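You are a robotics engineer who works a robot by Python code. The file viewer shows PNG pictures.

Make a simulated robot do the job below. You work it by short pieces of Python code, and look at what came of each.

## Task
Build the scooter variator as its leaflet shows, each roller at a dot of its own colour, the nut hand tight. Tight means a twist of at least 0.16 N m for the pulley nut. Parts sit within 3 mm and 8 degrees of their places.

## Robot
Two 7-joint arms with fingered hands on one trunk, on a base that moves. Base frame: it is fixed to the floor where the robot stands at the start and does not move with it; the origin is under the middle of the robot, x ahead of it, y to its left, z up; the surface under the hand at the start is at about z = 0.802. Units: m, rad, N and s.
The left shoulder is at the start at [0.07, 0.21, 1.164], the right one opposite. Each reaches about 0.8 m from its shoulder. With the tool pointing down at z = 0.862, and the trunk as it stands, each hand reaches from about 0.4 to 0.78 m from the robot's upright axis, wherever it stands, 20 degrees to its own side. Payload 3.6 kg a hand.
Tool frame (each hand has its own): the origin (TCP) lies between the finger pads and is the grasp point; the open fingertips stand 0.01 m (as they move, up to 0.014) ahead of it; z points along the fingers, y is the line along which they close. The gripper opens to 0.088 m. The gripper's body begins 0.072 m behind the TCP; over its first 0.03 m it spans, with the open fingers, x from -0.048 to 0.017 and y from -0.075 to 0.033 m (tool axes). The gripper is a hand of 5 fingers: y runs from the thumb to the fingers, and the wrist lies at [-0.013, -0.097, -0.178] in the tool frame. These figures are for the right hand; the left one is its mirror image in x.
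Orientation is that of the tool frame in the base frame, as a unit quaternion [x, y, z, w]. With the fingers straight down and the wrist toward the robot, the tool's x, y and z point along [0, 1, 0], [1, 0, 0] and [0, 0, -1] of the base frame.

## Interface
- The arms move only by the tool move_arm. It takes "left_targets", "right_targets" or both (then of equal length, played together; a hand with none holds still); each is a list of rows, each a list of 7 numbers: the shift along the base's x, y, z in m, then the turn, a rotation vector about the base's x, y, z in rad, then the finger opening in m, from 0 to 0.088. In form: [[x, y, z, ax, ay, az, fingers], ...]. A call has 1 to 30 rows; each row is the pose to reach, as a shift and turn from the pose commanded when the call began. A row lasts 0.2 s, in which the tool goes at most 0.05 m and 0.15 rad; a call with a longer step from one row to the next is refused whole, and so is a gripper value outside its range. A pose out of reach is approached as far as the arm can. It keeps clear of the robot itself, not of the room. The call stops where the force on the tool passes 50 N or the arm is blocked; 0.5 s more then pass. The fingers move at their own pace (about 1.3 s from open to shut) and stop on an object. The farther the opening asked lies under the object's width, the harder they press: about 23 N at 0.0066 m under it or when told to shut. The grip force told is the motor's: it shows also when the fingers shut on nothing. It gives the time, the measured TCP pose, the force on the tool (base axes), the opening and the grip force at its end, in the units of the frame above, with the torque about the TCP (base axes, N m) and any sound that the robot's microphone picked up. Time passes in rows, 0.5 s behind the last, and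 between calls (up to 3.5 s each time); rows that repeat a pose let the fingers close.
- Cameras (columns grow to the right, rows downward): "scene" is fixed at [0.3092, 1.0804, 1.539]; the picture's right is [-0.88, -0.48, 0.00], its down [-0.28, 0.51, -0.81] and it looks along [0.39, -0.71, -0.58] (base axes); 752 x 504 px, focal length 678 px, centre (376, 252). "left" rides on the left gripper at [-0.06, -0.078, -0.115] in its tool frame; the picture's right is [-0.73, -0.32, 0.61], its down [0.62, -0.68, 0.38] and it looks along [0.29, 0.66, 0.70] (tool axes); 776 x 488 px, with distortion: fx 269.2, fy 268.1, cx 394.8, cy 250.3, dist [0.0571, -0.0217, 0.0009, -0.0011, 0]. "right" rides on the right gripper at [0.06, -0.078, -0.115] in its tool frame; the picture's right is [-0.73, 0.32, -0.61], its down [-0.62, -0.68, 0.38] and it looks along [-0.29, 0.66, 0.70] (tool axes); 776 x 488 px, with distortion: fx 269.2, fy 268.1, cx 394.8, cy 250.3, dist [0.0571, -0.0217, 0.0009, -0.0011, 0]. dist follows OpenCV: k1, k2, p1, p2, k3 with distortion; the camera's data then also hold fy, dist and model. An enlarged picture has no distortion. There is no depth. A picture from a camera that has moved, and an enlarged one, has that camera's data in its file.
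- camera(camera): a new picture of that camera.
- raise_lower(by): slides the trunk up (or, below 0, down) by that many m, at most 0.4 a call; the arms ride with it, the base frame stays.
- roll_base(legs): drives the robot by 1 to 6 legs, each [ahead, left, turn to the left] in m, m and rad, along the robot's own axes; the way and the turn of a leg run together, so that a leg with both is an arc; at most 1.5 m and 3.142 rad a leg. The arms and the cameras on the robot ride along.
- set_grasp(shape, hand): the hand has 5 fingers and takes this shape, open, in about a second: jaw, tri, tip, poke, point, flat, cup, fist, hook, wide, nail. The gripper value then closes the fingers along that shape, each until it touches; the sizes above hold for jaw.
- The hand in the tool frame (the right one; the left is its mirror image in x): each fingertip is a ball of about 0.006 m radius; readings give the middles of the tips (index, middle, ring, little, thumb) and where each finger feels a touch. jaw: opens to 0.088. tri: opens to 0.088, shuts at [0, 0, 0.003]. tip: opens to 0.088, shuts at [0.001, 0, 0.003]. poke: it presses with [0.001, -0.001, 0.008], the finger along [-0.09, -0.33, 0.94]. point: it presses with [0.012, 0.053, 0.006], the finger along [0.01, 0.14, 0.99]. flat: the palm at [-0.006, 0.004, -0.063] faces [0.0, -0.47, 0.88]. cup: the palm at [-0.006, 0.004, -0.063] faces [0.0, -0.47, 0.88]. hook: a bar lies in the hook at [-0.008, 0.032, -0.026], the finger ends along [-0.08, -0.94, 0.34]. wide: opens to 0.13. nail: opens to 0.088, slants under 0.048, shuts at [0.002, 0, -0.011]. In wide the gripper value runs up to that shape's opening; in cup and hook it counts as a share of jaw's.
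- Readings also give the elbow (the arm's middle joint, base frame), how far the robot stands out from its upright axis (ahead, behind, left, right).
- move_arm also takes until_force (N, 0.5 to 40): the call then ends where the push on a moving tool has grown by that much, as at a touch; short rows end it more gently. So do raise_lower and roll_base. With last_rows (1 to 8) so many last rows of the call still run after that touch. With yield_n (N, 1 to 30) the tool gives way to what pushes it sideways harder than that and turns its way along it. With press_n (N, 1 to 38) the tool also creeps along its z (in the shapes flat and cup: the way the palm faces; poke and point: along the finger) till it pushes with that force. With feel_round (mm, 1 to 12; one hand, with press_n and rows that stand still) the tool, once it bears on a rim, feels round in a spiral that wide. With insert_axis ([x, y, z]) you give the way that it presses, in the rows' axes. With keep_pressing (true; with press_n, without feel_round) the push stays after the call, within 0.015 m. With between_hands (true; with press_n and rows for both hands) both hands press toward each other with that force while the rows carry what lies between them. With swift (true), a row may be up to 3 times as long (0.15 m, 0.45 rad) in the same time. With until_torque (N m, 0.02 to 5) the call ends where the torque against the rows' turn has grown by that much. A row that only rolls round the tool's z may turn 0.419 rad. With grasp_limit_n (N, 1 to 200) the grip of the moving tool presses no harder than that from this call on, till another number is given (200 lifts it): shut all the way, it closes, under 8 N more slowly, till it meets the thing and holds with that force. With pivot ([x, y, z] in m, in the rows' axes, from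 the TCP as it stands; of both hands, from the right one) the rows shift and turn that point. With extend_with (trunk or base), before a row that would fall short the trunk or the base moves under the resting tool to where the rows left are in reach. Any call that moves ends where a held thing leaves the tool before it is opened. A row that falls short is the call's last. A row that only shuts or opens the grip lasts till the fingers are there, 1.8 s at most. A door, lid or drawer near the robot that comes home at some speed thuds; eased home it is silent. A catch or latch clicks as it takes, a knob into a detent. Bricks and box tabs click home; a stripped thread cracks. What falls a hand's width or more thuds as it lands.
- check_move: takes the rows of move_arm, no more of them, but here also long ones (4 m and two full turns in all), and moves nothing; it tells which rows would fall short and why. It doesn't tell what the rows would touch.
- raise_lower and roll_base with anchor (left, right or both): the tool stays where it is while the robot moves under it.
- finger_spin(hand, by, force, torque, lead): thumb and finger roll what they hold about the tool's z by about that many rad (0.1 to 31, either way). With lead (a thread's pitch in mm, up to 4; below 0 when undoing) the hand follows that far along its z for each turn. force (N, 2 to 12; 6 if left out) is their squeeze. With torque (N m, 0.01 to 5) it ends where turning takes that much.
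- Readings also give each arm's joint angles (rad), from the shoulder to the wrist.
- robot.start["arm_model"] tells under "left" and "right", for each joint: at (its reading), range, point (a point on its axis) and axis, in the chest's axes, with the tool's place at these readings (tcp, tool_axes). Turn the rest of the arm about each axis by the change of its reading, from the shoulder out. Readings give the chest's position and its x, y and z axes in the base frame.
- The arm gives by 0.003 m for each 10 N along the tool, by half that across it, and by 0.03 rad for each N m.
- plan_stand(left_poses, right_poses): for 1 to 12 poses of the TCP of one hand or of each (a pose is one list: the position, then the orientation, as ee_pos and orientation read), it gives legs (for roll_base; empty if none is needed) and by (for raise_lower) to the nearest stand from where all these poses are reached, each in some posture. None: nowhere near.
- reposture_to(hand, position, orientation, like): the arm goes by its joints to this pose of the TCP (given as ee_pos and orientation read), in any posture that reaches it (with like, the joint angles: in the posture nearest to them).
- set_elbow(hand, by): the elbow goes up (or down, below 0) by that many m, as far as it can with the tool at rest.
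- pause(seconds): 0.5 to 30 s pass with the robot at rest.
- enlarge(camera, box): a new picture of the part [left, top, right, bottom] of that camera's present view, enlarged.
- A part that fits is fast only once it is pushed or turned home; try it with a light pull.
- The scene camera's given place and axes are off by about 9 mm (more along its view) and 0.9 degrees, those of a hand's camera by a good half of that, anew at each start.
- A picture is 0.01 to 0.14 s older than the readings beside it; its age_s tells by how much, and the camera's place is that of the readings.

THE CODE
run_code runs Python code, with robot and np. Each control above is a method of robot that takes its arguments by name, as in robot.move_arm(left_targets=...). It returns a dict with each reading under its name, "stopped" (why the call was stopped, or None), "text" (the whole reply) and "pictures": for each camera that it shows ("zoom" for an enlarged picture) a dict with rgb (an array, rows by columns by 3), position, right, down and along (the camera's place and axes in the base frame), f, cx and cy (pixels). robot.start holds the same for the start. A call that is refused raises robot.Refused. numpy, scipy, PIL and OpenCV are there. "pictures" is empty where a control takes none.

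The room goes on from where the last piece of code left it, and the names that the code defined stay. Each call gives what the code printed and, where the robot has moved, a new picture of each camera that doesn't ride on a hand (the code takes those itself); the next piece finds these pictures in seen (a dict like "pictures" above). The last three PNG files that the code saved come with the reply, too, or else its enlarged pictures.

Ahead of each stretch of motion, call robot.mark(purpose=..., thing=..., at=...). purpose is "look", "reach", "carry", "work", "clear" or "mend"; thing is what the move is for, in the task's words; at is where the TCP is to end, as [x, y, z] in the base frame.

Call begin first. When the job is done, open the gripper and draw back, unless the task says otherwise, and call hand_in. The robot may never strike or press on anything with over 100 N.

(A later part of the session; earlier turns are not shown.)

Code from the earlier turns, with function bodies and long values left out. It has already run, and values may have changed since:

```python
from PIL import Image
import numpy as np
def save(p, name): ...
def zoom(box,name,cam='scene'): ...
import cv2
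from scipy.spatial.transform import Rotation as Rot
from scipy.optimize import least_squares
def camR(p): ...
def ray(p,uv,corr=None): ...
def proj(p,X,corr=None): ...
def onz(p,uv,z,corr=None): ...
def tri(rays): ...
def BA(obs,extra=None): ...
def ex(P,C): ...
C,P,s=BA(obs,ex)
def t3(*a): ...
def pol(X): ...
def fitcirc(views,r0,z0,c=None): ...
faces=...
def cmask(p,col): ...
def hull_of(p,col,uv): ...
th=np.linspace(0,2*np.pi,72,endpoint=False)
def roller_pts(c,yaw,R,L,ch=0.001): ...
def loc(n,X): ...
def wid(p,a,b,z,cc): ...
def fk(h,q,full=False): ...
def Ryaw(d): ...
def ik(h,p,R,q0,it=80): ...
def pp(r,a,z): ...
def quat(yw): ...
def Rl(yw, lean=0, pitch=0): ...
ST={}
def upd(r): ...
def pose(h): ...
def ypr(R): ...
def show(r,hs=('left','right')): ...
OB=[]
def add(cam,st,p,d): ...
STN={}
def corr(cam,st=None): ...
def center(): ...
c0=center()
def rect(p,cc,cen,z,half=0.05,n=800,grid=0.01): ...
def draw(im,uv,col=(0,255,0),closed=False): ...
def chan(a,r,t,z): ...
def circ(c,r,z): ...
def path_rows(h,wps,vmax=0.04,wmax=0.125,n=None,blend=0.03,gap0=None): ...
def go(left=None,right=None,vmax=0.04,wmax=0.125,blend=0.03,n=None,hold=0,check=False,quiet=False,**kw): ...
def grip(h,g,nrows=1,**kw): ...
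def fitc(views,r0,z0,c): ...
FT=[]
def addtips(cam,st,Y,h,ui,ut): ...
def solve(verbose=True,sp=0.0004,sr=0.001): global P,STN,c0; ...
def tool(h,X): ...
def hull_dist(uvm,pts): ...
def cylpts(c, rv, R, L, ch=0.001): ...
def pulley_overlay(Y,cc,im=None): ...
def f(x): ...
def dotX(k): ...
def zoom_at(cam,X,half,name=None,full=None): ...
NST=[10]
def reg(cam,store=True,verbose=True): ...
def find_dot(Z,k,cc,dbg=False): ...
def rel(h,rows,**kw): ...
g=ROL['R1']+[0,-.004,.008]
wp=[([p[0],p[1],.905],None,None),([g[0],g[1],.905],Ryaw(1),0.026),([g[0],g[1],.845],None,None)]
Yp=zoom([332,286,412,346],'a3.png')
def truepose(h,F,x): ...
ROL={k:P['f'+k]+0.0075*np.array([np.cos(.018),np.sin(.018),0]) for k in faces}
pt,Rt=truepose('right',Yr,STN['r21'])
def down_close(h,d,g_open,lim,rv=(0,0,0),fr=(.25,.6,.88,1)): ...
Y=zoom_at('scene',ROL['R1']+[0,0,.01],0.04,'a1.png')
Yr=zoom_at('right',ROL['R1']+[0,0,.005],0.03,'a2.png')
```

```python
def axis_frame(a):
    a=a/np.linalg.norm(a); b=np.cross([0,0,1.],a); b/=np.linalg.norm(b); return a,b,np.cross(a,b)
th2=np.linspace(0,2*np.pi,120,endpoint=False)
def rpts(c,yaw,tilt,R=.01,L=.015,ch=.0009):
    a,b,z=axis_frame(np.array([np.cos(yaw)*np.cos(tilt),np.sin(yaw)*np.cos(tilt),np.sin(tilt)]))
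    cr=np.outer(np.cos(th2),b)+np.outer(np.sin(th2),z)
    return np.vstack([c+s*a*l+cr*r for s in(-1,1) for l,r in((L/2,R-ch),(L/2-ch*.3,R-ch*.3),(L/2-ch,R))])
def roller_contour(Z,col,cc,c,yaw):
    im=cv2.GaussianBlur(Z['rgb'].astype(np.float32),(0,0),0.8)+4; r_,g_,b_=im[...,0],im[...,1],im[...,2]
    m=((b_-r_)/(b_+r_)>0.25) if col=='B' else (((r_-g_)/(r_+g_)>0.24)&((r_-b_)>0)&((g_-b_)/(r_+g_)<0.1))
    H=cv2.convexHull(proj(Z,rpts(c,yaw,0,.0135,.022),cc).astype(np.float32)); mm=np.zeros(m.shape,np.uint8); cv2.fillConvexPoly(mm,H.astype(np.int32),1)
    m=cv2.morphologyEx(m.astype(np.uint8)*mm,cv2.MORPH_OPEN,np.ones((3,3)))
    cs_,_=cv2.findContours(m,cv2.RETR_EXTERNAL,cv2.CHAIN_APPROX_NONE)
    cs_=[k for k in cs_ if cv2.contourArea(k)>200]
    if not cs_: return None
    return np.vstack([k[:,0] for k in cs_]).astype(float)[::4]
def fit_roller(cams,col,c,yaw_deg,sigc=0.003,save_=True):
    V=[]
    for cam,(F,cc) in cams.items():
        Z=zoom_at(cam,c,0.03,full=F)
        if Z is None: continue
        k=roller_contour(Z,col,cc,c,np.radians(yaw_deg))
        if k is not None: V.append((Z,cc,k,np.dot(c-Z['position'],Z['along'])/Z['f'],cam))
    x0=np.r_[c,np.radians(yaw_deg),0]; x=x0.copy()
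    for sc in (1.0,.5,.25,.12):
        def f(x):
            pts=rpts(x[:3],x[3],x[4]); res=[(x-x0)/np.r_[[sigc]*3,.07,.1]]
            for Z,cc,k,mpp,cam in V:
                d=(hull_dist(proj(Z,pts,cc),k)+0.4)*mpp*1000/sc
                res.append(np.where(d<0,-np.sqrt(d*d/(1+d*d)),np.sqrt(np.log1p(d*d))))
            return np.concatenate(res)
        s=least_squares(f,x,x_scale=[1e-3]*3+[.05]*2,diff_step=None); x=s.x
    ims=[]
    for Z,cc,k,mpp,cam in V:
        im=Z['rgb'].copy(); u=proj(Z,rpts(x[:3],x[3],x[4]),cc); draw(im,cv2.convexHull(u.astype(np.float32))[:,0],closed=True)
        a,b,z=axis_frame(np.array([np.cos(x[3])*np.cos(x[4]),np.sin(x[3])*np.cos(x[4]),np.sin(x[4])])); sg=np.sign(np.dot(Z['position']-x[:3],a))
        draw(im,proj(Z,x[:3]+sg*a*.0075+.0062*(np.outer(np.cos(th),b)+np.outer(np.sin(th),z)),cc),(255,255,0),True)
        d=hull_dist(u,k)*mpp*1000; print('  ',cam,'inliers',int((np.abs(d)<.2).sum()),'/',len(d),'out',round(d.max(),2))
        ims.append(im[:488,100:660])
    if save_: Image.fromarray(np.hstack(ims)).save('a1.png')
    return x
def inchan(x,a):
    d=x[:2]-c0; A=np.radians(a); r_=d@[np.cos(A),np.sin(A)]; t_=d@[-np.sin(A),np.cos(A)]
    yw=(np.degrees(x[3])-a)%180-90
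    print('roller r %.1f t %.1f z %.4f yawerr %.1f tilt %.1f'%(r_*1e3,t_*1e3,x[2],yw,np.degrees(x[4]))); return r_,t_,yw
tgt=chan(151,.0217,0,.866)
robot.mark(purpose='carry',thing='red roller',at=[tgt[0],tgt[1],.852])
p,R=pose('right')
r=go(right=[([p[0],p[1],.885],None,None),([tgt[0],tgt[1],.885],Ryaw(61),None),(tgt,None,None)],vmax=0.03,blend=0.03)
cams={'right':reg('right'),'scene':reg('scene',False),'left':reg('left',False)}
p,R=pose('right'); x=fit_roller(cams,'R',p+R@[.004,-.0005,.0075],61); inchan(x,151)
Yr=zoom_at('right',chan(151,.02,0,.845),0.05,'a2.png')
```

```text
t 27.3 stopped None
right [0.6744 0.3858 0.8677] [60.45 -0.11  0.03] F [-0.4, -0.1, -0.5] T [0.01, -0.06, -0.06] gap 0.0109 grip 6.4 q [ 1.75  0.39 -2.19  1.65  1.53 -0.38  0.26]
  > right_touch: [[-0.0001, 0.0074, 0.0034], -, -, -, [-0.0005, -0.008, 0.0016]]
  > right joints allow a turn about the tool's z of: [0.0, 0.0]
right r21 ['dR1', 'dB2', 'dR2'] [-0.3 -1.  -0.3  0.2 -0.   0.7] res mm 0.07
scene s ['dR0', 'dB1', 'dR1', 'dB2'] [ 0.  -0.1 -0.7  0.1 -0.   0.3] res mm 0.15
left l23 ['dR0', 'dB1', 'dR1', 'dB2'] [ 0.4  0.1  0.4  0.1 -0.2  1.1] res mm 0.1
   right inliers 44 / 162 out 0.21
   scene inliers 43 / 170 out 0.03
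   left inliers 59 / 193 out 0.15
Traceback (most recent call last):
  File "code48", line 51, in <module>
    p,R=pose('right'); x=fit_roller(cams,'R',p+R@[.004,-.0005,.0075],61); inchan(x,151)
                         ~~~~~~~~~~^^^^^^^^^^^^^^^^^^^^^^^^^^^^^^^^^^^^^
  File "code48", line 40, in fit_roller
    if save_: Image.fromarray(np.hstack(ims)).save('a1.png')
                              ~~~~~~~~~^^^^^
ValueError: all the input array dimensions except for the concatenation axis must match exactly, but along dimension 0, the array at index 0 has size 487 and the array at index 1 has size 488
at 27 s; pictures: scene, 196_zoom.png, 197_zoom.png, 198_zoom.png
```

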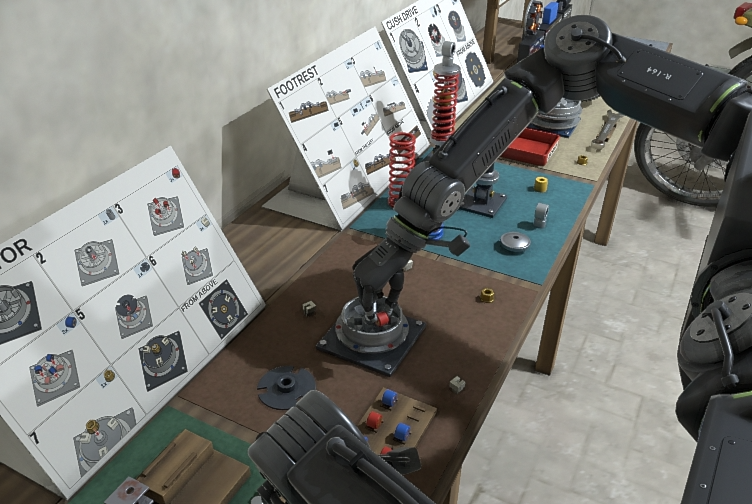

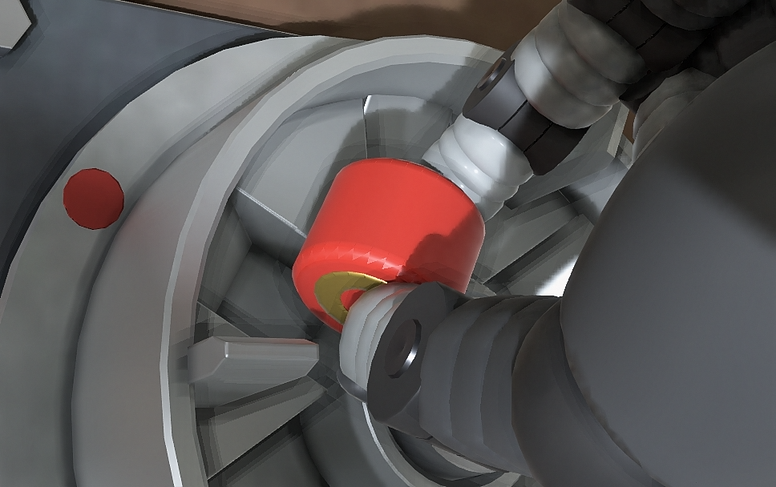

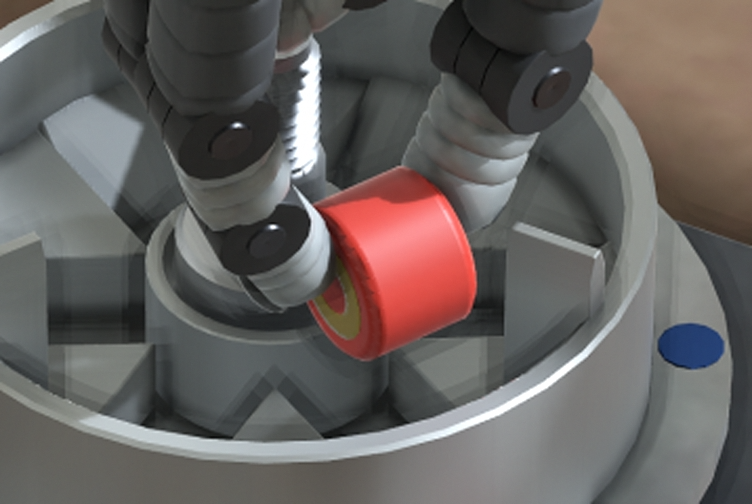

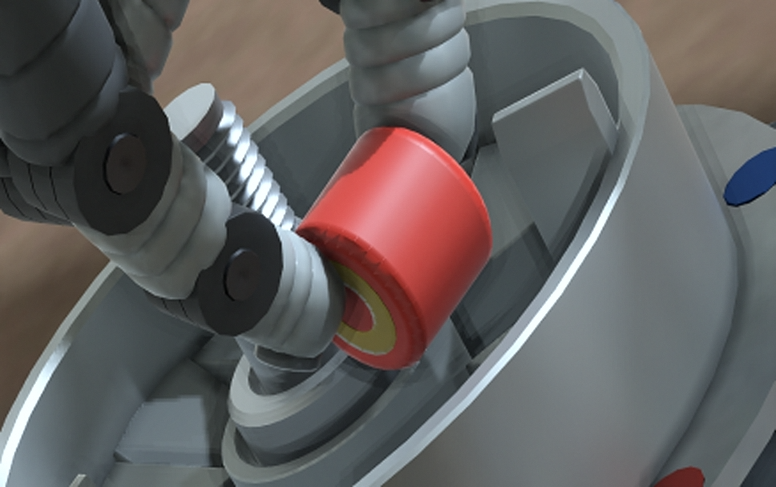

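```python
OB[:]=[(o[0],o[1],'r22',o[3],o[4]) if (o[2]=='r21' and o[0].startswith('d')) else o for o in OB]
NST[0]=30
def fit_roller(cams,col,c,yaw_deg,sigc=0.003,name='a1.png',Rr=.01,Lr=.015,free=False):
    V=[]
    for cam,(F,cc) in cams.items():
        Z=zoom_at(cam,c,0.03,full=F)
        if Z is None: continue
        k=roller_contour(Z,col,cc,c,np.radians(yaw_deg))
        if k is not None: V.append((Z,cc,k,np.dot(c-Z['position'],Z['along'])/Z['f'],cam))
    x0=np.r_[c,np.radians(yaw_deg),0,RD]; x=x0.copy(); sg_=np.r_[[sigc]*3,.07,.1,[1e-3 if free else 1e-6]*3]
    for sc in (1.0,.5,.25,.12):
        def f(y):
            x=x0+y*sg_; pts=rpts(x[:3],*x[3:]); res=[y]
            for Z,cc,k,mpp,cam in V:
                d=(hull_dist(proj(Z,pts,cc),k)+0.5)*mpp*1000/sc
                res.append(np.where(d<0,-np.sqrt(d*d/(1+d*d)),np.sqrt(np.log1p(d*d))))
            return np.concatenate(res)
        s=least_squares(f,(x-x0)/sg_+1e-9,diff_step=None,jac=lambda y:np.array([(f(y+e*.01)-f(y-e*.01))/.02 for e in np.eye(len(y))]).T,max_nfev=25); x=x0+s.x*sg_
    ims=[]
    for Z,cc,k,mpp,cam in V:
        im=Z['rgb'].copy(); u=proj(Z,rpts(x[:3],*x[3:]),cc); draw(im,cv2.convexHull(u.astype(np.float32))[:,0],closed=True)
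        a,b,z=axis_frame(np.array([np.cos(x[3])*np.cos(x[4]),np.sin(x[3])*np.cos(x[4]),np.sin(x[4])])); sg=np.sign(np.dot(Z['position']-x[:3],a))
        draw(im,proj(Z,x[:3]+sg*a*.0075+.0062*(np.outer(np.cos(th),b)+np.outer(np.sin(th),z)),cc),(255,255,0),True)
        d=hull_dist(u,k)*mpp*1000; print('  ',cam,'inliers',int((np.abs(d)<.2).sum()),'/',len(d),'out',round(d.max(),2))
        ims.append(im[:480,150:620])
    if name: Image.fromarray(np.hstack(ims)).save(name)
    return x
RD=np.array([.01,.015,.0009])
p,R=pose('right'); x=fit_roller(cams,'R',p+R@[.004,-.0005,.0075],61,free=True); inchan(x,151); print(x)
```

```text
right inliers 90 / 162 out 0.15
   scene inliers 85 / 171 out 0.06
   left inliers 53 / 192 out 0.28
roller r 25.2 t 0.4 z 0.8597 yawerr 0.1 tilt -0.8
[ 0.6705  0.3876  0.8597  1.0672 -0.0131  0.0097  0.0152  0.0013]
at 27 s; pictures: a1.png
```

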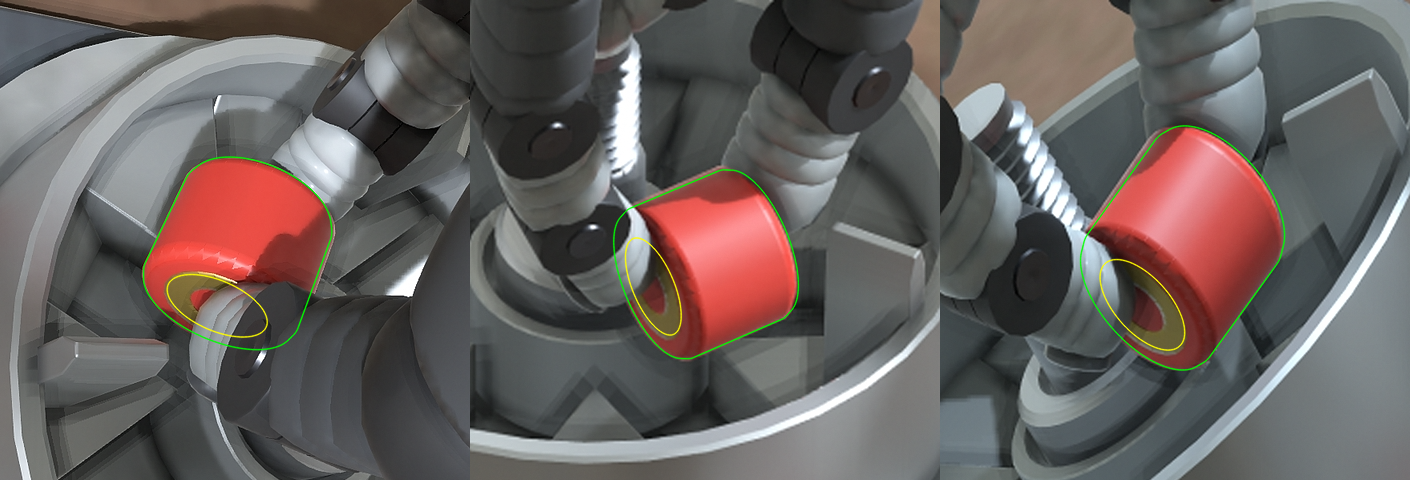

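```python
RD=np.array([.0099,.015,.0012])
def lower(h,dxy,dz,rv=(0,0,0),n=5,F=3.5,g=0.0):
    rv=np.array(rv,float); ts=np.linspace(0,1,n+1)[1:]
    rows=[[dxy[0],dxy[1],-0.001,*rv,g]]+[[dxy[0],dxy[1],-0.001-(dz-.001)*t,*rv,g] for t in ts]
    return rel(h,rows,until_force=F)
d=chan(151,.0257,0,0)[:2]-x[:2]; print(d)
r=lower('right',d,0.017)
cams={'right':reg('right'),'scene':reg('scene',False)}
x=fit_roller(cams,'R',np.r_[x[:2]+d,x[2]-.017],61); inchan(x,151)
```

```text
[-0.0002  0.0006]
t 29.3 stopped stopped in row 6 (right hand): the force on the tool changed by as much as was asked; the commanded pose now lies on the row's line, as far along as the tool got
right [0.6741 0.3847 0.8525] [60.82 -0.11  0.03] F [0.0, -1.3, 0.2] T [-0.01, -0.01, 0.0] gap 0.0101 grip 6.2 q [ 1.71  0.39 -2.18  1.63  1.52 -0.37  0.24]
  > right_touch: [[0.0008, 0.0069, 0.0029], -, -, -, [0.0007, -0.0097, 0.003]]
  > right joints allow a turn about the tool's z of: [0.0, 0.0]
  > stopped in row 6 (right hand): the force on the tool changed by as much as was asked; the commanded pose now lies on the row's line, as far along as the tool got
right r31 ['dR1', 'dB2', 'dR2'] [ 0.4 -0.8  0.1  0.2  0.2  0.5] res mm 0.05
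scene s ['dR0', 'dB1', 'dR1', 'dB2'] [ 0.  -0.1 -0.7  0.1 -0.   0.3] res mm 0.15
   right inliers 17 / 152 out 0.44
   scene inliers 11 / 171 out 0.69
roller r 25.2 t 0.1 z 0.8442 yawerr 0.0 tilt 0.0
at 29 s; pictures: scene, a1.png
```

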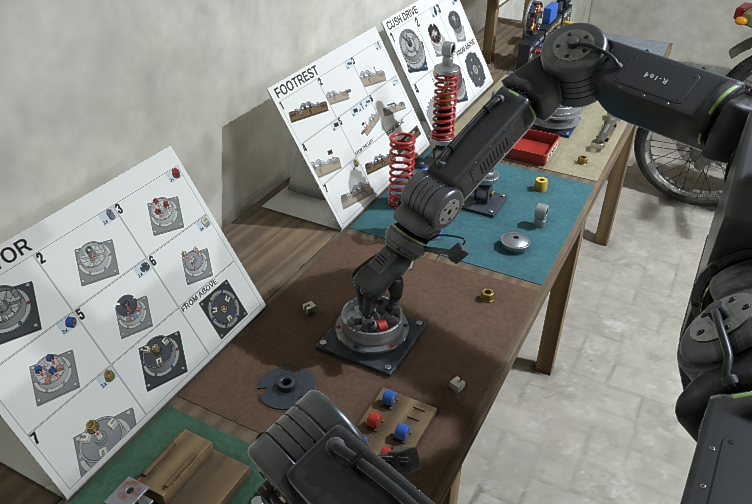

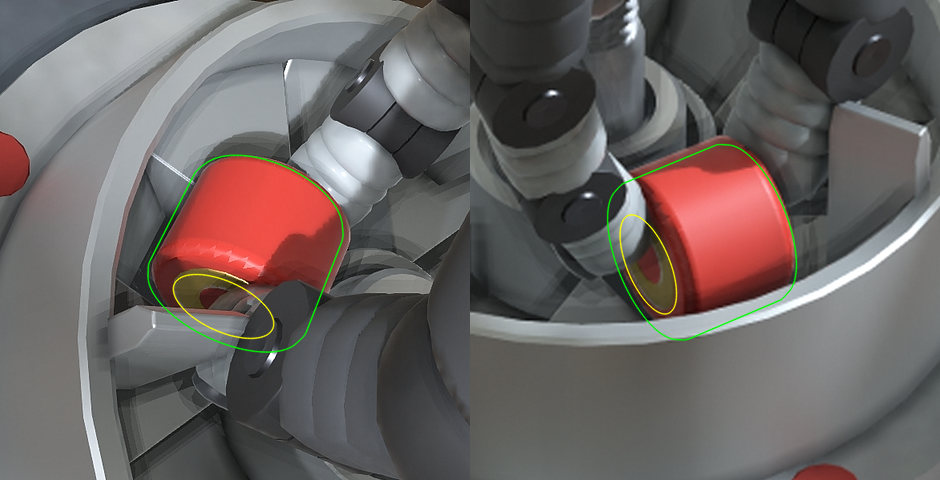

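```python
def gn(f,y,it=12):
    for i in range(it):
        r0=f(y); J=np.array([(f(y+e*.01)-f(y-e*.01))/.02 for e in np.eye(len(y))]).T
        st=-np.linalg.lstsq(J,r0,rcond=None)[0]; best=(r0@r0,0)
        for a in (2.5,1,.4,.1):
            r1=f(y+a*st)
            if r1@r1<best[0]: best=(r1@r1,a)
        if best[1]==0: break
        y=y+best[1]*st
        if np.abs(best[1]*st).max()<2e-3: break
    return y
def fit_roller(cams,col,c,yaw_deg,sigc=0.003,name='a1.png',free=False):
    V=[]
    for cam,(F,cc) in cams.items():
        Z=zoom_at(cam,c,0.03,full=F)
        if Z is None: continue
        k=roller_contour(Z,col,cc,c,np.radians(yaw_deg))
        if k is not None: V.append((Z,cc,k,np.dot(c-Z['position'],Z['along'])/Z['f'],cam))
    x0=np.r_[c,np.radians(yaw_deg),0,RD]; sg_=np.r_[[sigc]*3,.07,.1,[1e-3 if free else 1e-6]*3]; y=np.zeros(8)
    for sc in (.8,.4,.2):
        def f(y):
            x=x0+y*sg_; pts=rpts(x[:3],*x[3:]); res=[y]
            for Z,cc,k,mpp,cam in V:
                d=(hull_dist(proj(Z,pts,cc),k)+0.8)*mpp*1000/sc
                res.append(np.where(d<0,-np.sqrt(d*d/(1+d*d)),np.sqrt(np.log1p(d*d))))
            return np.concatenate(res)
        y=gn(f,y)
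    x=x0+y*sg_; ims=[]
    for Z,cc,k,mpp,cam in V:
        im=Z['rgb'].copy(); u=proj(Z,rpts(x[:3],*x[3:]),cc); draw(im,cv2.convexHull(u.astype(np.float32))[:,0],closed=True)
        a,b,z=axis_frame(np.array([np.cos(x[3])*np.cos(x[4]),np.sin(x[3])*np.cos(x[4]),np.sin(x[4])])); sg=np.sign(np.dot(Z['position']-x[:3],a))
        draw(im,proj(Z,x[:3]+sg*a*.0075+.0062*(np.outer(np.cos(th),b)+np.outer(np.sin(th),z)),cc),(255,255,0),True)
        d=(hull_dist(u,k)+.8)*mpp*1000; print('  ',cam,'inliers',int((np.abs(d)<.2).sum()),'/',len(d),'out',round(d.max(),2))
        ims.append(im[:480,150:620])
    if name: Image.fromarray(np.hstack(ims)).save(name)
    return x
x=fit_roller(cams,'R',x[:3],61); inchan(x,151)
Yr=zoom_at('right',x[:3],0.022,'a2.png'); print(ST['right_fingertips'])
Yl=zoom_at('left',x[:3]+[0,0,.015],0.04,'a3.png')
```

```text
right inliers 59 / 150 out 0.14
   scene inliers 56 / 171 out 0.2
roller r 25.0 t 0.4 z 0.8450 yawerr -1.3 tilt -1.4
[[0.0, 0.0108, 0.0035], [-0.0063, -0.0021, -0.0498], [-0.0206, -0.0045, -0.0558], [-0.031, -0.0051, -0.0588], [0.0012, -0.0117, 0.0033]]
at 29 s; pictures: a1.png, a2.png, a3.png
```

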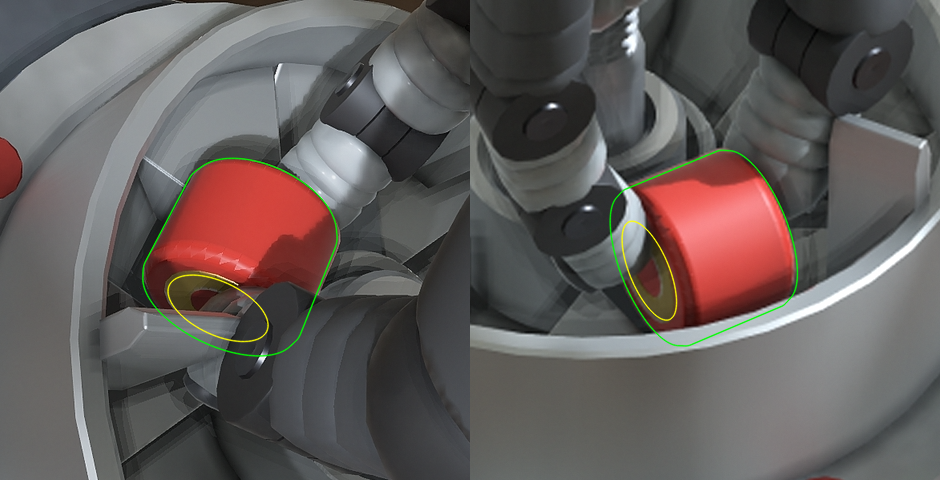

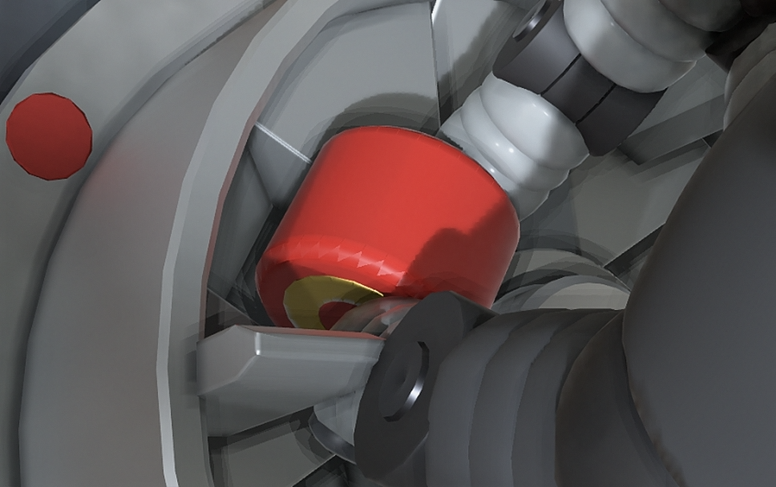

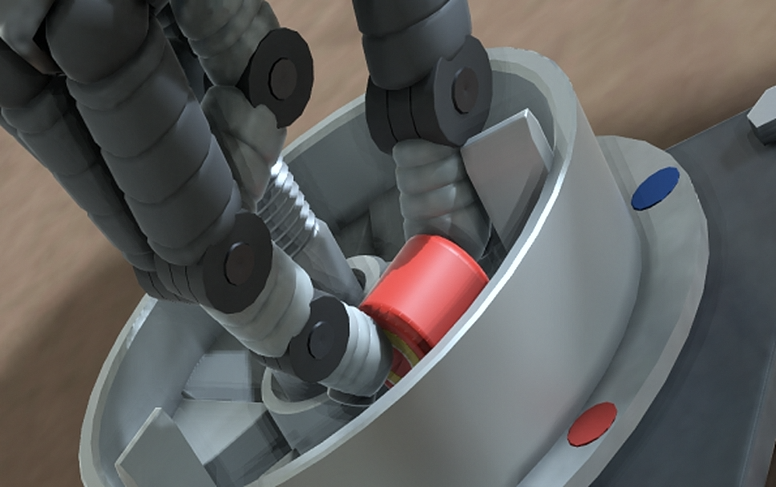

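```python
robot.mark(purpose='clear',thing='red roller',at=[tgt[0],tgt[1],.9])
r=grip('right',0.0175)
cams={'right':reg('right'),'scene':reg('scene',False)}
x=fit_roller(cams,'R',chan(151,.0257,0,.837),61); inchan(x,151)
```

```text
t 30.3 stopped None
right [0.6743 0.3847 0.8527] [60.82 -0.11  0.03] F [0.2, 0.0, 0.1] T [0.0, -0.04, 0.02] gap 0.016 grip 0.1 q [ 1.71  0.39 -2.18  1.63  1.52 -0.37  0.24]
  > left_mean force: [-0.16, -0.09, -0.2]
  > right_mean force: [0.2, 0.08, -0.05]
  > right_touch: [-, -, -, -, [0.0071, -0.0188, -0.0026]]
  > right joints allow a turn about the tool's z of: [0.0, 0.0]
  tips [[-0.0001, 0.0142, 0.0029], [-0.0063, -0.0021, -0.0498], [-0.0206, -0.0045, -0.0558], [-0.031, -0.0051, -0.0588], [0.0007, -0.0159, 0.0029]]
right r33 ['dR1', 'dB2', 'dR2'] [ 0.4 -0.9  0.1  0.2  0.2  0.5] res mm 0.06
scene s ['dR0', 'dB1', 'dR1', 'dB2'] [ 0.  -0.1 -0.7  0.1 -0.   0.3] res mm 0.15
   right inliers 73 / 120 out 0.13
   scene inliers 47 / 118 out 0.2
roller r 25.5 t -0.3 z 0.8357 yawerr -2.0 tilt 0.6
at 30 s; pictures: scene, a1.png
```

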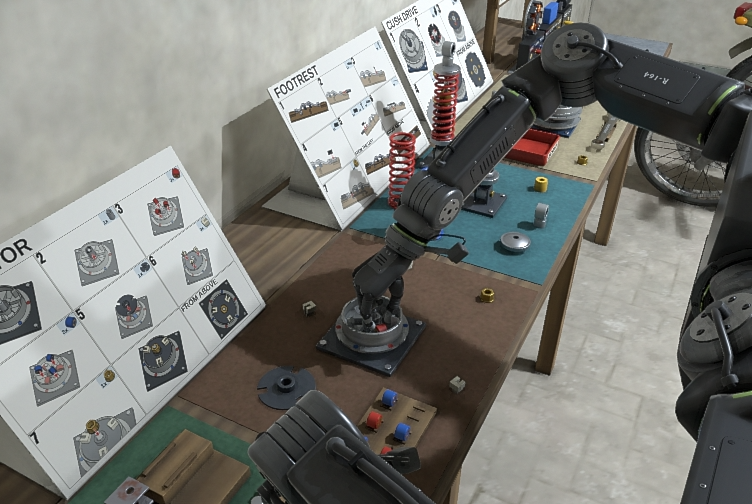

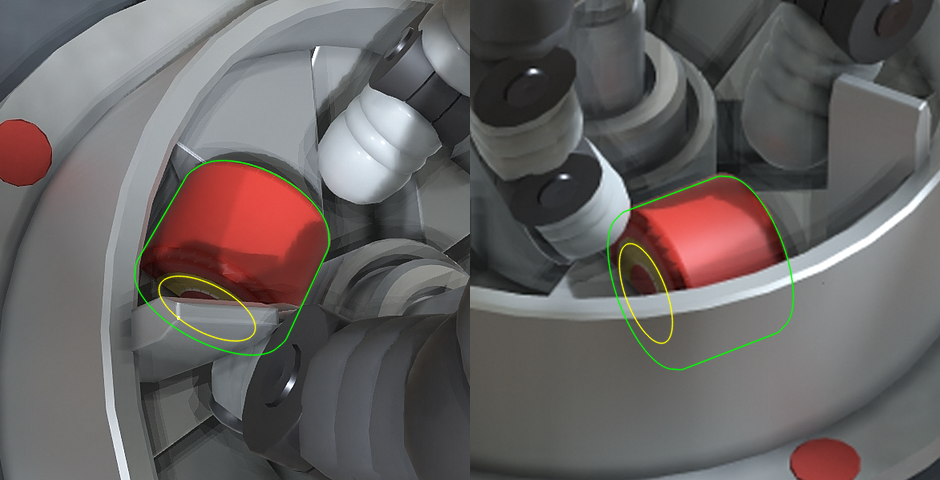

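```python
def tray_view(h,key,want):
    """roller in the tool frame from the hand camera; returns the base-frame shift to the grip"""
    F=robot.camera(camera=h)['pictures'][h]; cc=corr(h[0]); p,R=pose(h)
    x=fit_roller({h:(F,cc)},key[0],ROL[key],1,sigc=0.0008)
    print('seen-known',np.round((x[:3]-ROL[key])*1000,1),'yaw',np.degrees(x[3:5]),'in tool',np.round((x[:3]-p)@R*1000,1))
    return x[:3]-R@np.array(want)-p
want=[-.0025,-.0004,.008]
g=ROL['R2']-Ryaw(1)@want
robot.mark(purpose='reach',thing='red roller',at=g.tolist())
p,R=pose('right')
r=go(right=[([p[0],p[1],.89],None,None),([g[0],g[1],.89],Ryaw(1),0.026),([g[0],g[1],.845],None,None)],vmax=0.035,blend=0.025)
d=tray_view('right','R2',want); print(d)
```

```text
t 33.2 stopped None
right [0.6014 0.5368 0.8445] [ 0.97 -0.32 -0.16] F [0.8, 0.3, -1.0] T [-0.02, 0.03, 0.0] gap 0.0235 grip 0.0 q [ 1.44 -0.14 -1.89  1.53  0.8  -1.41  1.86]
  > right joints allow a turn about the tool's z of: [0.349, -1.222]
   right inliers 97 / 170 out 0.26
seen-known [-0.3  0.3  1.3] yaw [1.2273 0.7032] in tool [-1.9 -0.6 23.1]
[-0.0003  0.0006 -0.0151]
at 33 s; pictures: scene, a1.png
```

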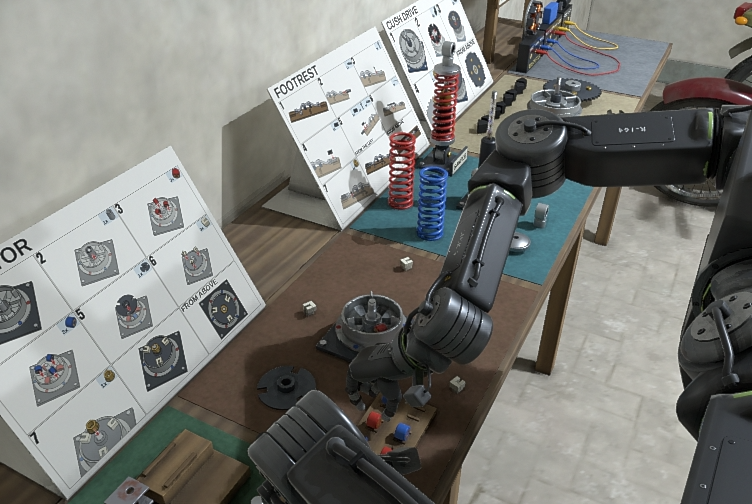

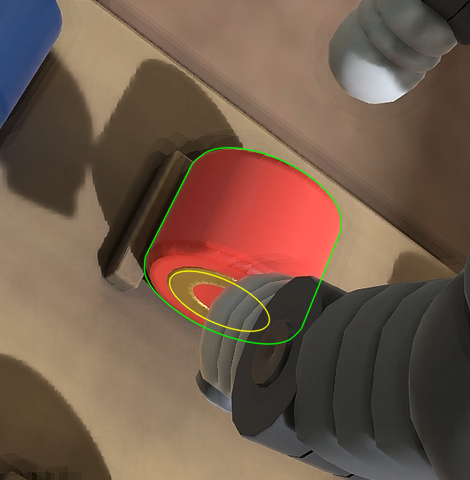

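```python
r=down_close('right',[-.0003,.0006,-.0155],0.026,6)
def place_pose(h,a,yaw,lean_in,want,z,r_=.0257):
    inward=-np.array([np.cos(np.radians(a)),np.sin(np.radians(a)),0])
    R=Rot.from_rotvec(np.cross([0,0,1.],inward)*np.radians(lean_in)).as_matrix()@Ryaw(yaw)
    return chan(a,r_,0,z)-R@np.array(want),R
assert 0.008<ST['right_finger_gap']<0.016
tgt,Rt=place_pose('right',271,1,10,want,.860); print(tgt,Rt[:,2])
robot.mark(purpose='carry',thing='red roller',at=[tgt[0],tgt[1],.848])
p,R=pose('right')
r=go(right=[([p[0],p[1],.912],None,None),([tgt[0],tgt[1],.912],Rt,None),(tgt,None,None)],vmax=0.035,blend=0.025)
cams={'right':reg('right'),'scene':reg('scene',False),'left':reg('left',False)}
p,R=pose('right'); x=fit_roller(cams,'R',p+R@want,1); inchan(x,271)
```

```text
t 35.7 stopped None
right [0.6008 0.5388 0.8297] [ 0.97 -0.24 -0.08] F [0.5, 0.5, 0.2] T [-0.02, -0.04, -0.01] gap 0.0093 grip 6.4 q [ 1.4  -0.15 -1.89  1.51  0.76 -1.4   1.85]
  > left_mean force: [0.01, 0.07, -0.14]
  > right_mean force: [0.1, -0.06, -0.07]
  > right_touch: [[0.0009, 0.0058, 0.0037], -, -, -, [0.0002, -0.0092, 0.0032]]
  > right joints allow a turn about the tool's z of: [0.349, -1.222]
  tips [[0.0007, 0.0103, 0.0039], [-0.0072, -0.0026, -0.0446], [-0.0216, -0.0049, -0.0513], [-0.0295, -0.007, -0.0556], [-0.0004, -0.0125, 0.0022]]
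[0.6935 0.3538 0.8674] [ 0.003  -0.1736 -0.9848]
t 38.6 stopped None
right [0.6913 0.3542 0.8695] [  1.22   0.27 -10.  ] F [-0.3, -1.5, 0.4] T [0.0, 0.01, -0.03] gap 0.0085 grip 6.3 q [ 1.72  0.23 -2.14  1.7   0.93 -1.18  1.67]
  > right_touch: [[0.0002, 0.0059, 0.0037], -, -, -, [0.0004, -0.0094, 0.0023]]
  > right joints allow a turn about the tool's z of: [1.047, -0.873]
right r35 ['dB1', 'dR1', 'dB2'] [ 0.4  0.1 -1.6 -0.6  0.1  0.9] res mm 0.09
scene s ['dR0', 'dB1', 'dR1', 'dB2'] [ 0.  -0.1 -0.8  0.1 -0.   0.3] res mm 0.15
left l37 ['dR0', 'dB1', 'dR1', 'dB2'] [ 0.4  0.1  0.3  0.1 -0.2  1.1] res mm 0.09
   right inliers 53 / 122 out 0.24
   scene inliers 45 / 137 out 0.25
   left inliers 49 / 156 out 0.21
roller r 27.4 t -3.0 z 0.8605 yawerr 2.4 tilt -0.0
at 39 s; pictures: scene, a1.png
```

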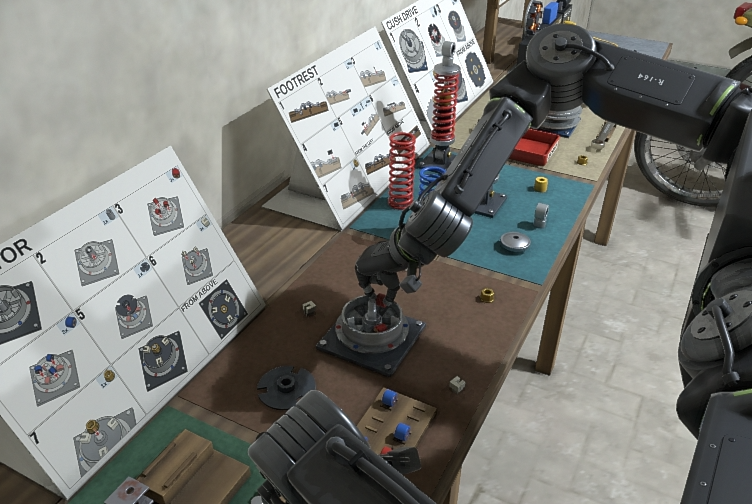

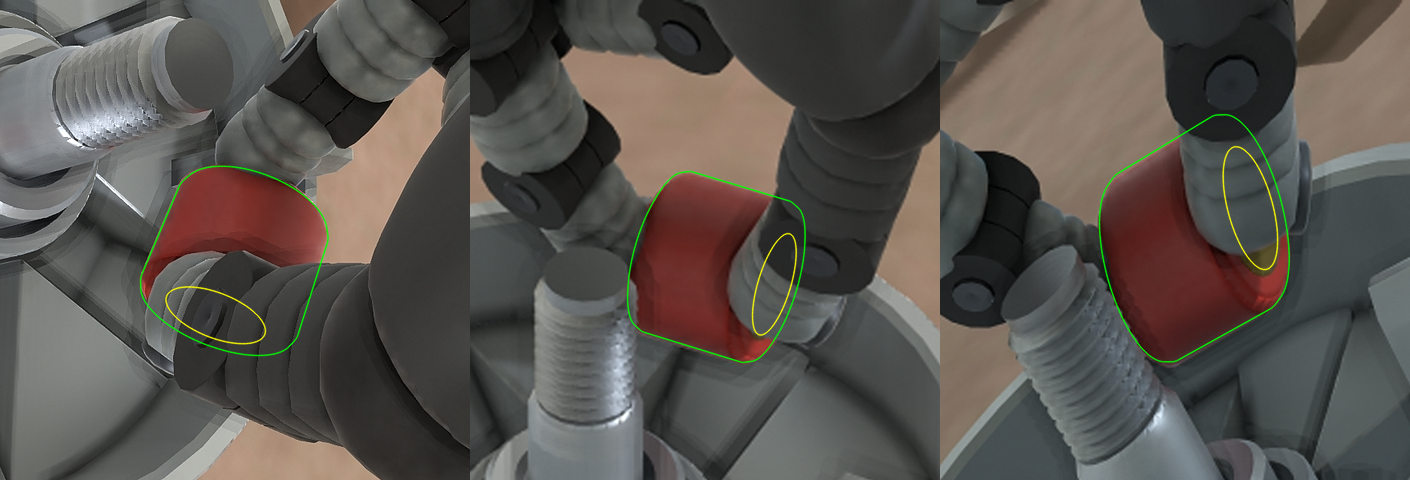

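```python
def corr_for(h,x,a,r_=.0258):
    yw=(np.degrees(x[3])-a)%180-90; ax=np.array([np.cos(x[3]),np.sin(x[3]),0])
    rv=np.array([0,0,-np.radians(yw)])+np.cross([0,0,1.],ax)*x[4]
    p,R=pose(h); c2=p+Rot.from_rotvec(rv).apply(x[:3]-p)
    return chan(a,r_,0,0)[:2]-c2[:2],rv
def lower(h,dxy,dz,rv=(0,0,0),n=5,F=3.5,g=0.0):
    rv=np.array(rv,float); ts=np.linspace(0,1,n+1)[1:]
    rows=[[dxy[0],dxy[1],-0.002,*rv,g]]+[[dxy[0],dxy[1],-0.002-(dz-.002)*t,*rv,g] for t in ts]
    return rel(h,rows,until_force=F)
d,rv=corr_for('right',x,271); print(d,np.degrees(rv))
r=lower('right',d,x[2]-.840,rv)
cams={'right':reg('right'),'scene':reg('scene',False)}
p,R=pose('right'); x=fit_roller(cams,'R',chan(271,.0258,0,p[2]-.009),1); inchan(x,271)
```

```text
[0.0032 0.0016] [ 0.001  -0.0164 -2.3998]
t 40.4 stopped None
right [0.696  0.3551 0.8454] [-1.51  0.11 -9.77] F [-0.1, -0.5, 1.2] T [0.0, 0.01, 0.02] gap 0.0086 grip 6.2 q [ 1.67  0.2  -2.14  1.65  0.9  -1.18  1.71]
  > right_touch: [[0.0012, 0.007, 0.0042], -, -, -, [0.0002, -0.0085, 0.0032]]
  > right joints allow a turn about the tool's z of: [1.047, -0.873]
right r38 ['dB1', 'dR1', 'dB2'] [ 1.6  0.9 -1.6 -0.5  0.3  0.3] res mm 0.06
scene s ['dR0', 'dB1', 'dR1', 'dB2'] [ 0.  -0.1 -0.8  0.1 -0.   0.3] res mm 0.15
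   right inliers 39 / 120 out 0.13
   scene inliers 22 / 110 out 0.1
roller r 27.2 t 0.9 z 0.8385 yawerr 1.5 tilt -0.9
at 40 s; pictures: scene, a1.png
```

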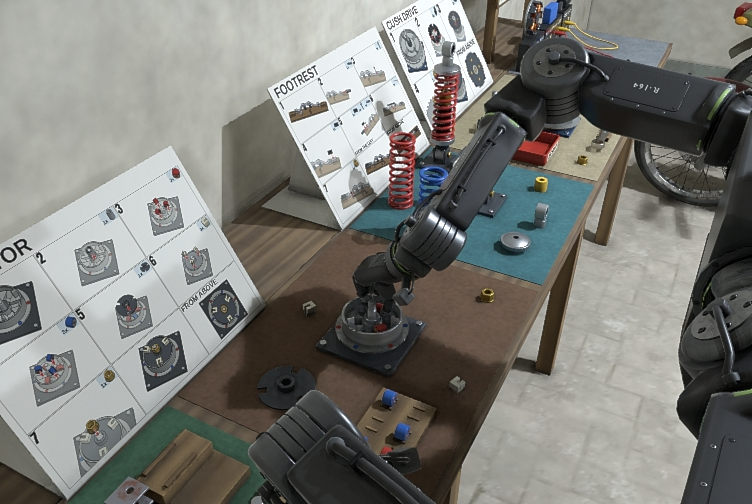

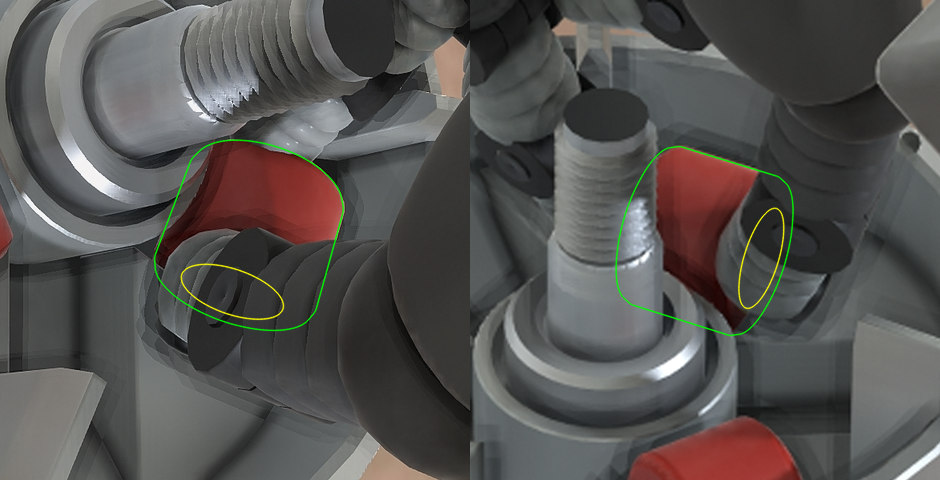

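```python
robot.mark(purpose='clear',thing='red roller',at=[.63,.22,.93])
r=grip('right',0.0175)
wantL=[.0025,-.0004,.008]
g=ROL['R3']-Ryaw(1)@wantL
robot.mark(purpose='reach',thing='red roller',at=g.tolist())
p,R=pose('right'); WR=np.array([.63,.22,.93])
r=go(right=[([p[0],p[1],.895],None,None),(WR,Ryaw(40),0.026)],left=[([g[0],g[1],.90],Ryaw(1),0.026),([g[0],g[1],.845],None,None)],vmax=0.025,blend=0.02)
print(ST['left_fingertips'])
d=tray_view('left','R3',wantL); print(d)
Yr=zoom_at('right',[c0[0],c0[1],.84],0.07,'a2.png')
```

```text
t 42.0 stopped None
right [0.6954 0.3546 0.8469] [-1.53 -0.05 -9.77] F [0.3, -0.1, 0.5] T [0.0, 0.04, 0.05] gap 0.0174 grip 0.1 q [ 1.67  0.2  -2.14  1.64  0.9  -1.18  1.71]
  > left_mean force: [-0.1, 0.03, -0.2]
  > right_mean force: [-0.51, -0.15, 1.48]
  > right_touch: [-, -, -, -, [0.0027, -0.0198, 0.0098]]
  > right joints allow a turn about the tool's z of: [1.047, -0.873]
  tips [[-0.0003, 0.0161, 0.0036], [-0.0076, -0.0023, -0.0496], [-0.0212, -0.0042, -0.0551], [-0.0316, -0.0061, -0.0596], [0.0004, -0.0163, 0.0035]]
t 45.3 stopped None
left [0.5575 0.5754 0.8454] [ 1.05 -0.08 -0.24] F [-0.8, 0.3, 0.3] T [-0.03, -0.01, 0.01] gap 0.025 grip 0.1 q [ 0.85  1.11 -1.36  2.38  0.4  -1.34  1.38]
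right [0.6323 0.2201 0.9296] [39.95  0.3   0.11] F [-0.5, -0.2, -0.1] T [-0.02, 0.01, 0.03] gap 0.023 grip 0.0 q [ 1.88  1.01 -2.13  2.1   1.21 -0.65  0.56]
  > left joints allow a turn about the tool's z of: [4.189, 0.0]
  > right joints allow a turn about the tool's z of: [2.618, -1.92]
[[-0.0003, 0.0191, 0.0024], [0.0064, -0.0026, -0.0389], [0.0214, -0.0064, -0.0461], [0.0309, -0.0068, -0.0515], [0.0, -0.0201, 0.0033]]
   left inliers 80 / 172 out 0.25
seen-known [-1.7 -1.   0.6] yaw [2.7508 0.8046] in tool [ 1.6 -0.8 24.6]
[-0.0004 -0.001  -0.0165]
at 45 s; pictures: scene, a1.png, a2.png
```

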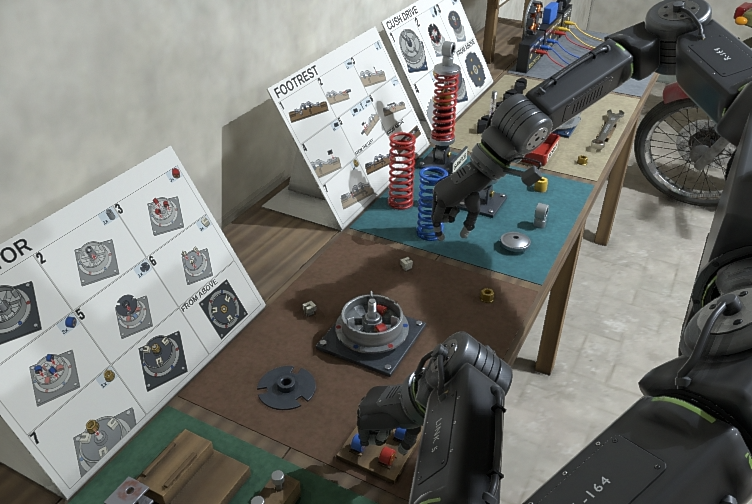

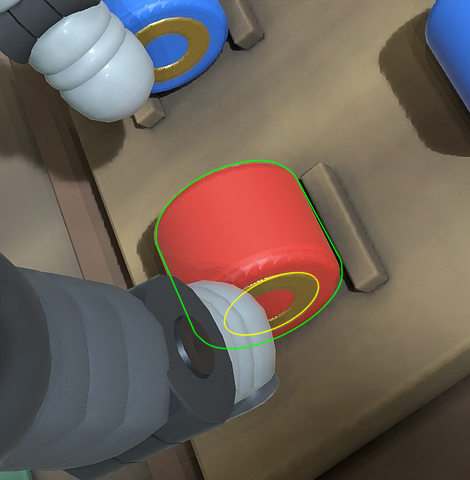

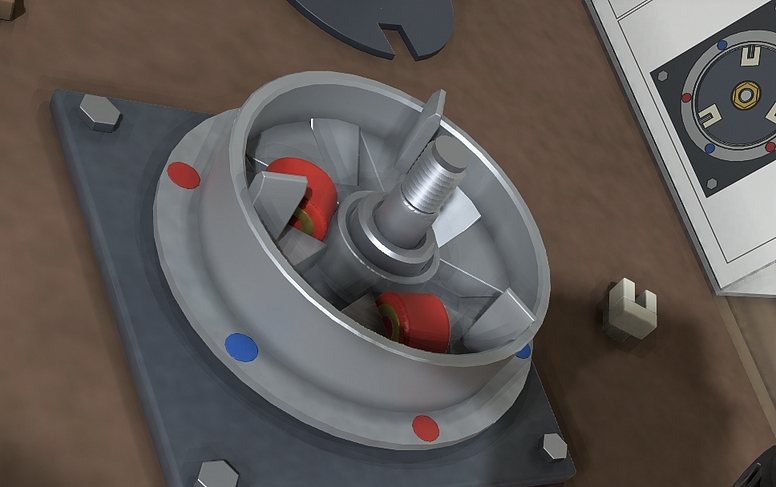

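```python
r=down_close('left',[-.0002,-.0008,-.0165],0.026,6)
assert 0.008<ST['left_finger_gap']<0.016
tgt,Rt=place_pose('left',31,-59,10,wantL,.860); print(tgt,Rt[:,2])
robot.mark(purpose='carry',thing='red roller',at=[tgt[0],tgt[1],.848])
p,R=pose('left')
r=go(left=[([p[0],p[1],.905],None,None),([tgt[0],tgt[1],.908],Rt,None),(tgt,None,None)],vmax=0.035,blend=0.025)
cams={'left':reg('left'),'right':reg('right'),'scene':reg('scene',False)}
p,R=pose('left'); x=fit_roller(cams,'R',p+R@wantL,-59); inchan(x,31)
```

```text
t 47.9 stopped None
left [0.5579 0.5758 0.8285] [ 1.05 -0.08 -0.24] F [-0.1, -0.5, 0.4] T [0.04, 0.03, -0.02] gap 0.009 grip 5.9 q [ 0.82  1.1  -1.38  2.35  0.35 -1.3   1.4 ]
  > left_mean force: [0.15, -0.04, 0.33]
  > left_touch: [[-0.0013, 0.0074, 0.0043], -, -, -, [0.0, -0.0082, 0.0029]]
  > right_mean force: [-0.04, -0.04, 0.07]
  > left joints allow a turn about the tool's z of: [4.363, -0.175]
  tips [[-0.0011, 0.0099, 0.0032], [0.0069, -0.0037, -0.0438], [0.0213, -0.0059, -0.0503], [0.03, -0.0064, -0.0556], [-0.0002, -0.0117, 0.0033]]
[0.7116 0.3866 0.8674] [ 0.1488  0.0894 -0.9848]
t 51.3 stopped None
left [0.7126 0.3843 0.8665] [-58.89   8.83   5.3 ] F [0.2, 0.1, -0.2] T [-0.01, -0.02, -0.01] gap 0.0078 grip 5.6 q [ 1.3   0.48 -1.55  1.6   1.04 -0.85  0.16]
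  > left_touch: [[-0.0013, 0.0069, 0.0042], -, -, -, [-0.0008, -0.0085, 0.0027]]
  > left joints allow a turn about the tool's z of: [1.396, -2.269]
left l40 ['dB1', 'dR1', 'dB2'] [ 1.1 -0.  -1.2  0.3  0.6  0.6] res mm 0.09
right r41 ['dR1', 'dB2', 'dR2'] [ 0.  -0.3  0.3 -0.1  0.1  0.9] res mm 0.09
scene s ['dB2'] [ 0.  -0.   0.   0.1  0.1 -0. ] res mm 0.0
   left inliers 62 / 118 out 0.23
   right inliers 48 / 121 out 0.22
roller r 25.6 t -1.7 z 0.8599 yawerr -0.3 tilt -2.3
at 51 s; pictures: scene, a1.png
```

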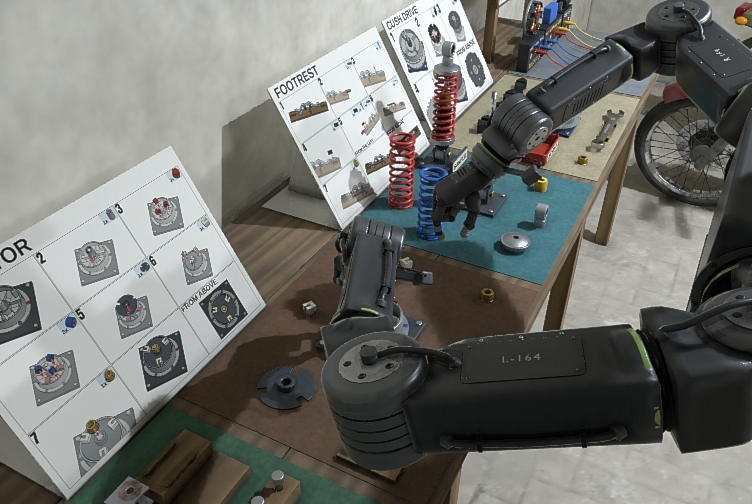

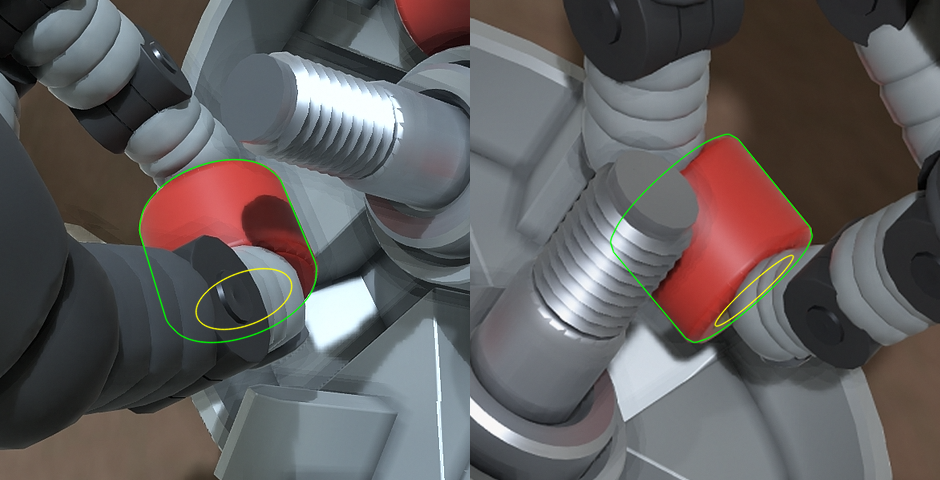

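```python
d,rv=corr_for('left',x,31); print(d,np.degrees(rv))
r=lower('left',d,x[2]-.841,rv)
cams={'left':reg('left'),'right':reg('right',False)}
p,R=pose('left'); x=fit_roller(cams,'R',p+R@wantL,-59); inchan(x,31)
```

```text
[-0.0009  0.0018] [-1.9528 -1.1593  0.3034]
t 53.1 stopped None
left [0.71   0.3863 0.8494] [-58.97   9.85   3.34] F [0.1, -0.3, -0.7] T [-0.01, 0.01, -0.01] gap 0.0078 grip 5.9 q [ 1.24  0.5  -1.55  1.61  0.98 -0.78  0.17]
  > left_touch: [[-0.0007, 0.0076, 0.0033], -, -, -, [-0.0011, -0.0079, 0.0026]]
  > left joints allow a turn about the tool's z of: [1.396, -1.047]
left l43 ['dB1', 'dR1', 'dB2'] [ 0.6 -0.5 -1.4  0.3  0.3  0.4] res mm 0.07
right r44 ['dR1', 'dB2', 'dR2'] [ 0.1 -0.2  0.4 -0.1  0.1  0.9] res mm 0.08
   left inliers 44 / 110 out 0.09
   right inliers 18 / 86 out 0.13
roller r 25.1 t 0.7 z 0.8416 yawerr -0.8 tilt 0.1
at 53 s; pictures: scene, a1.png
```

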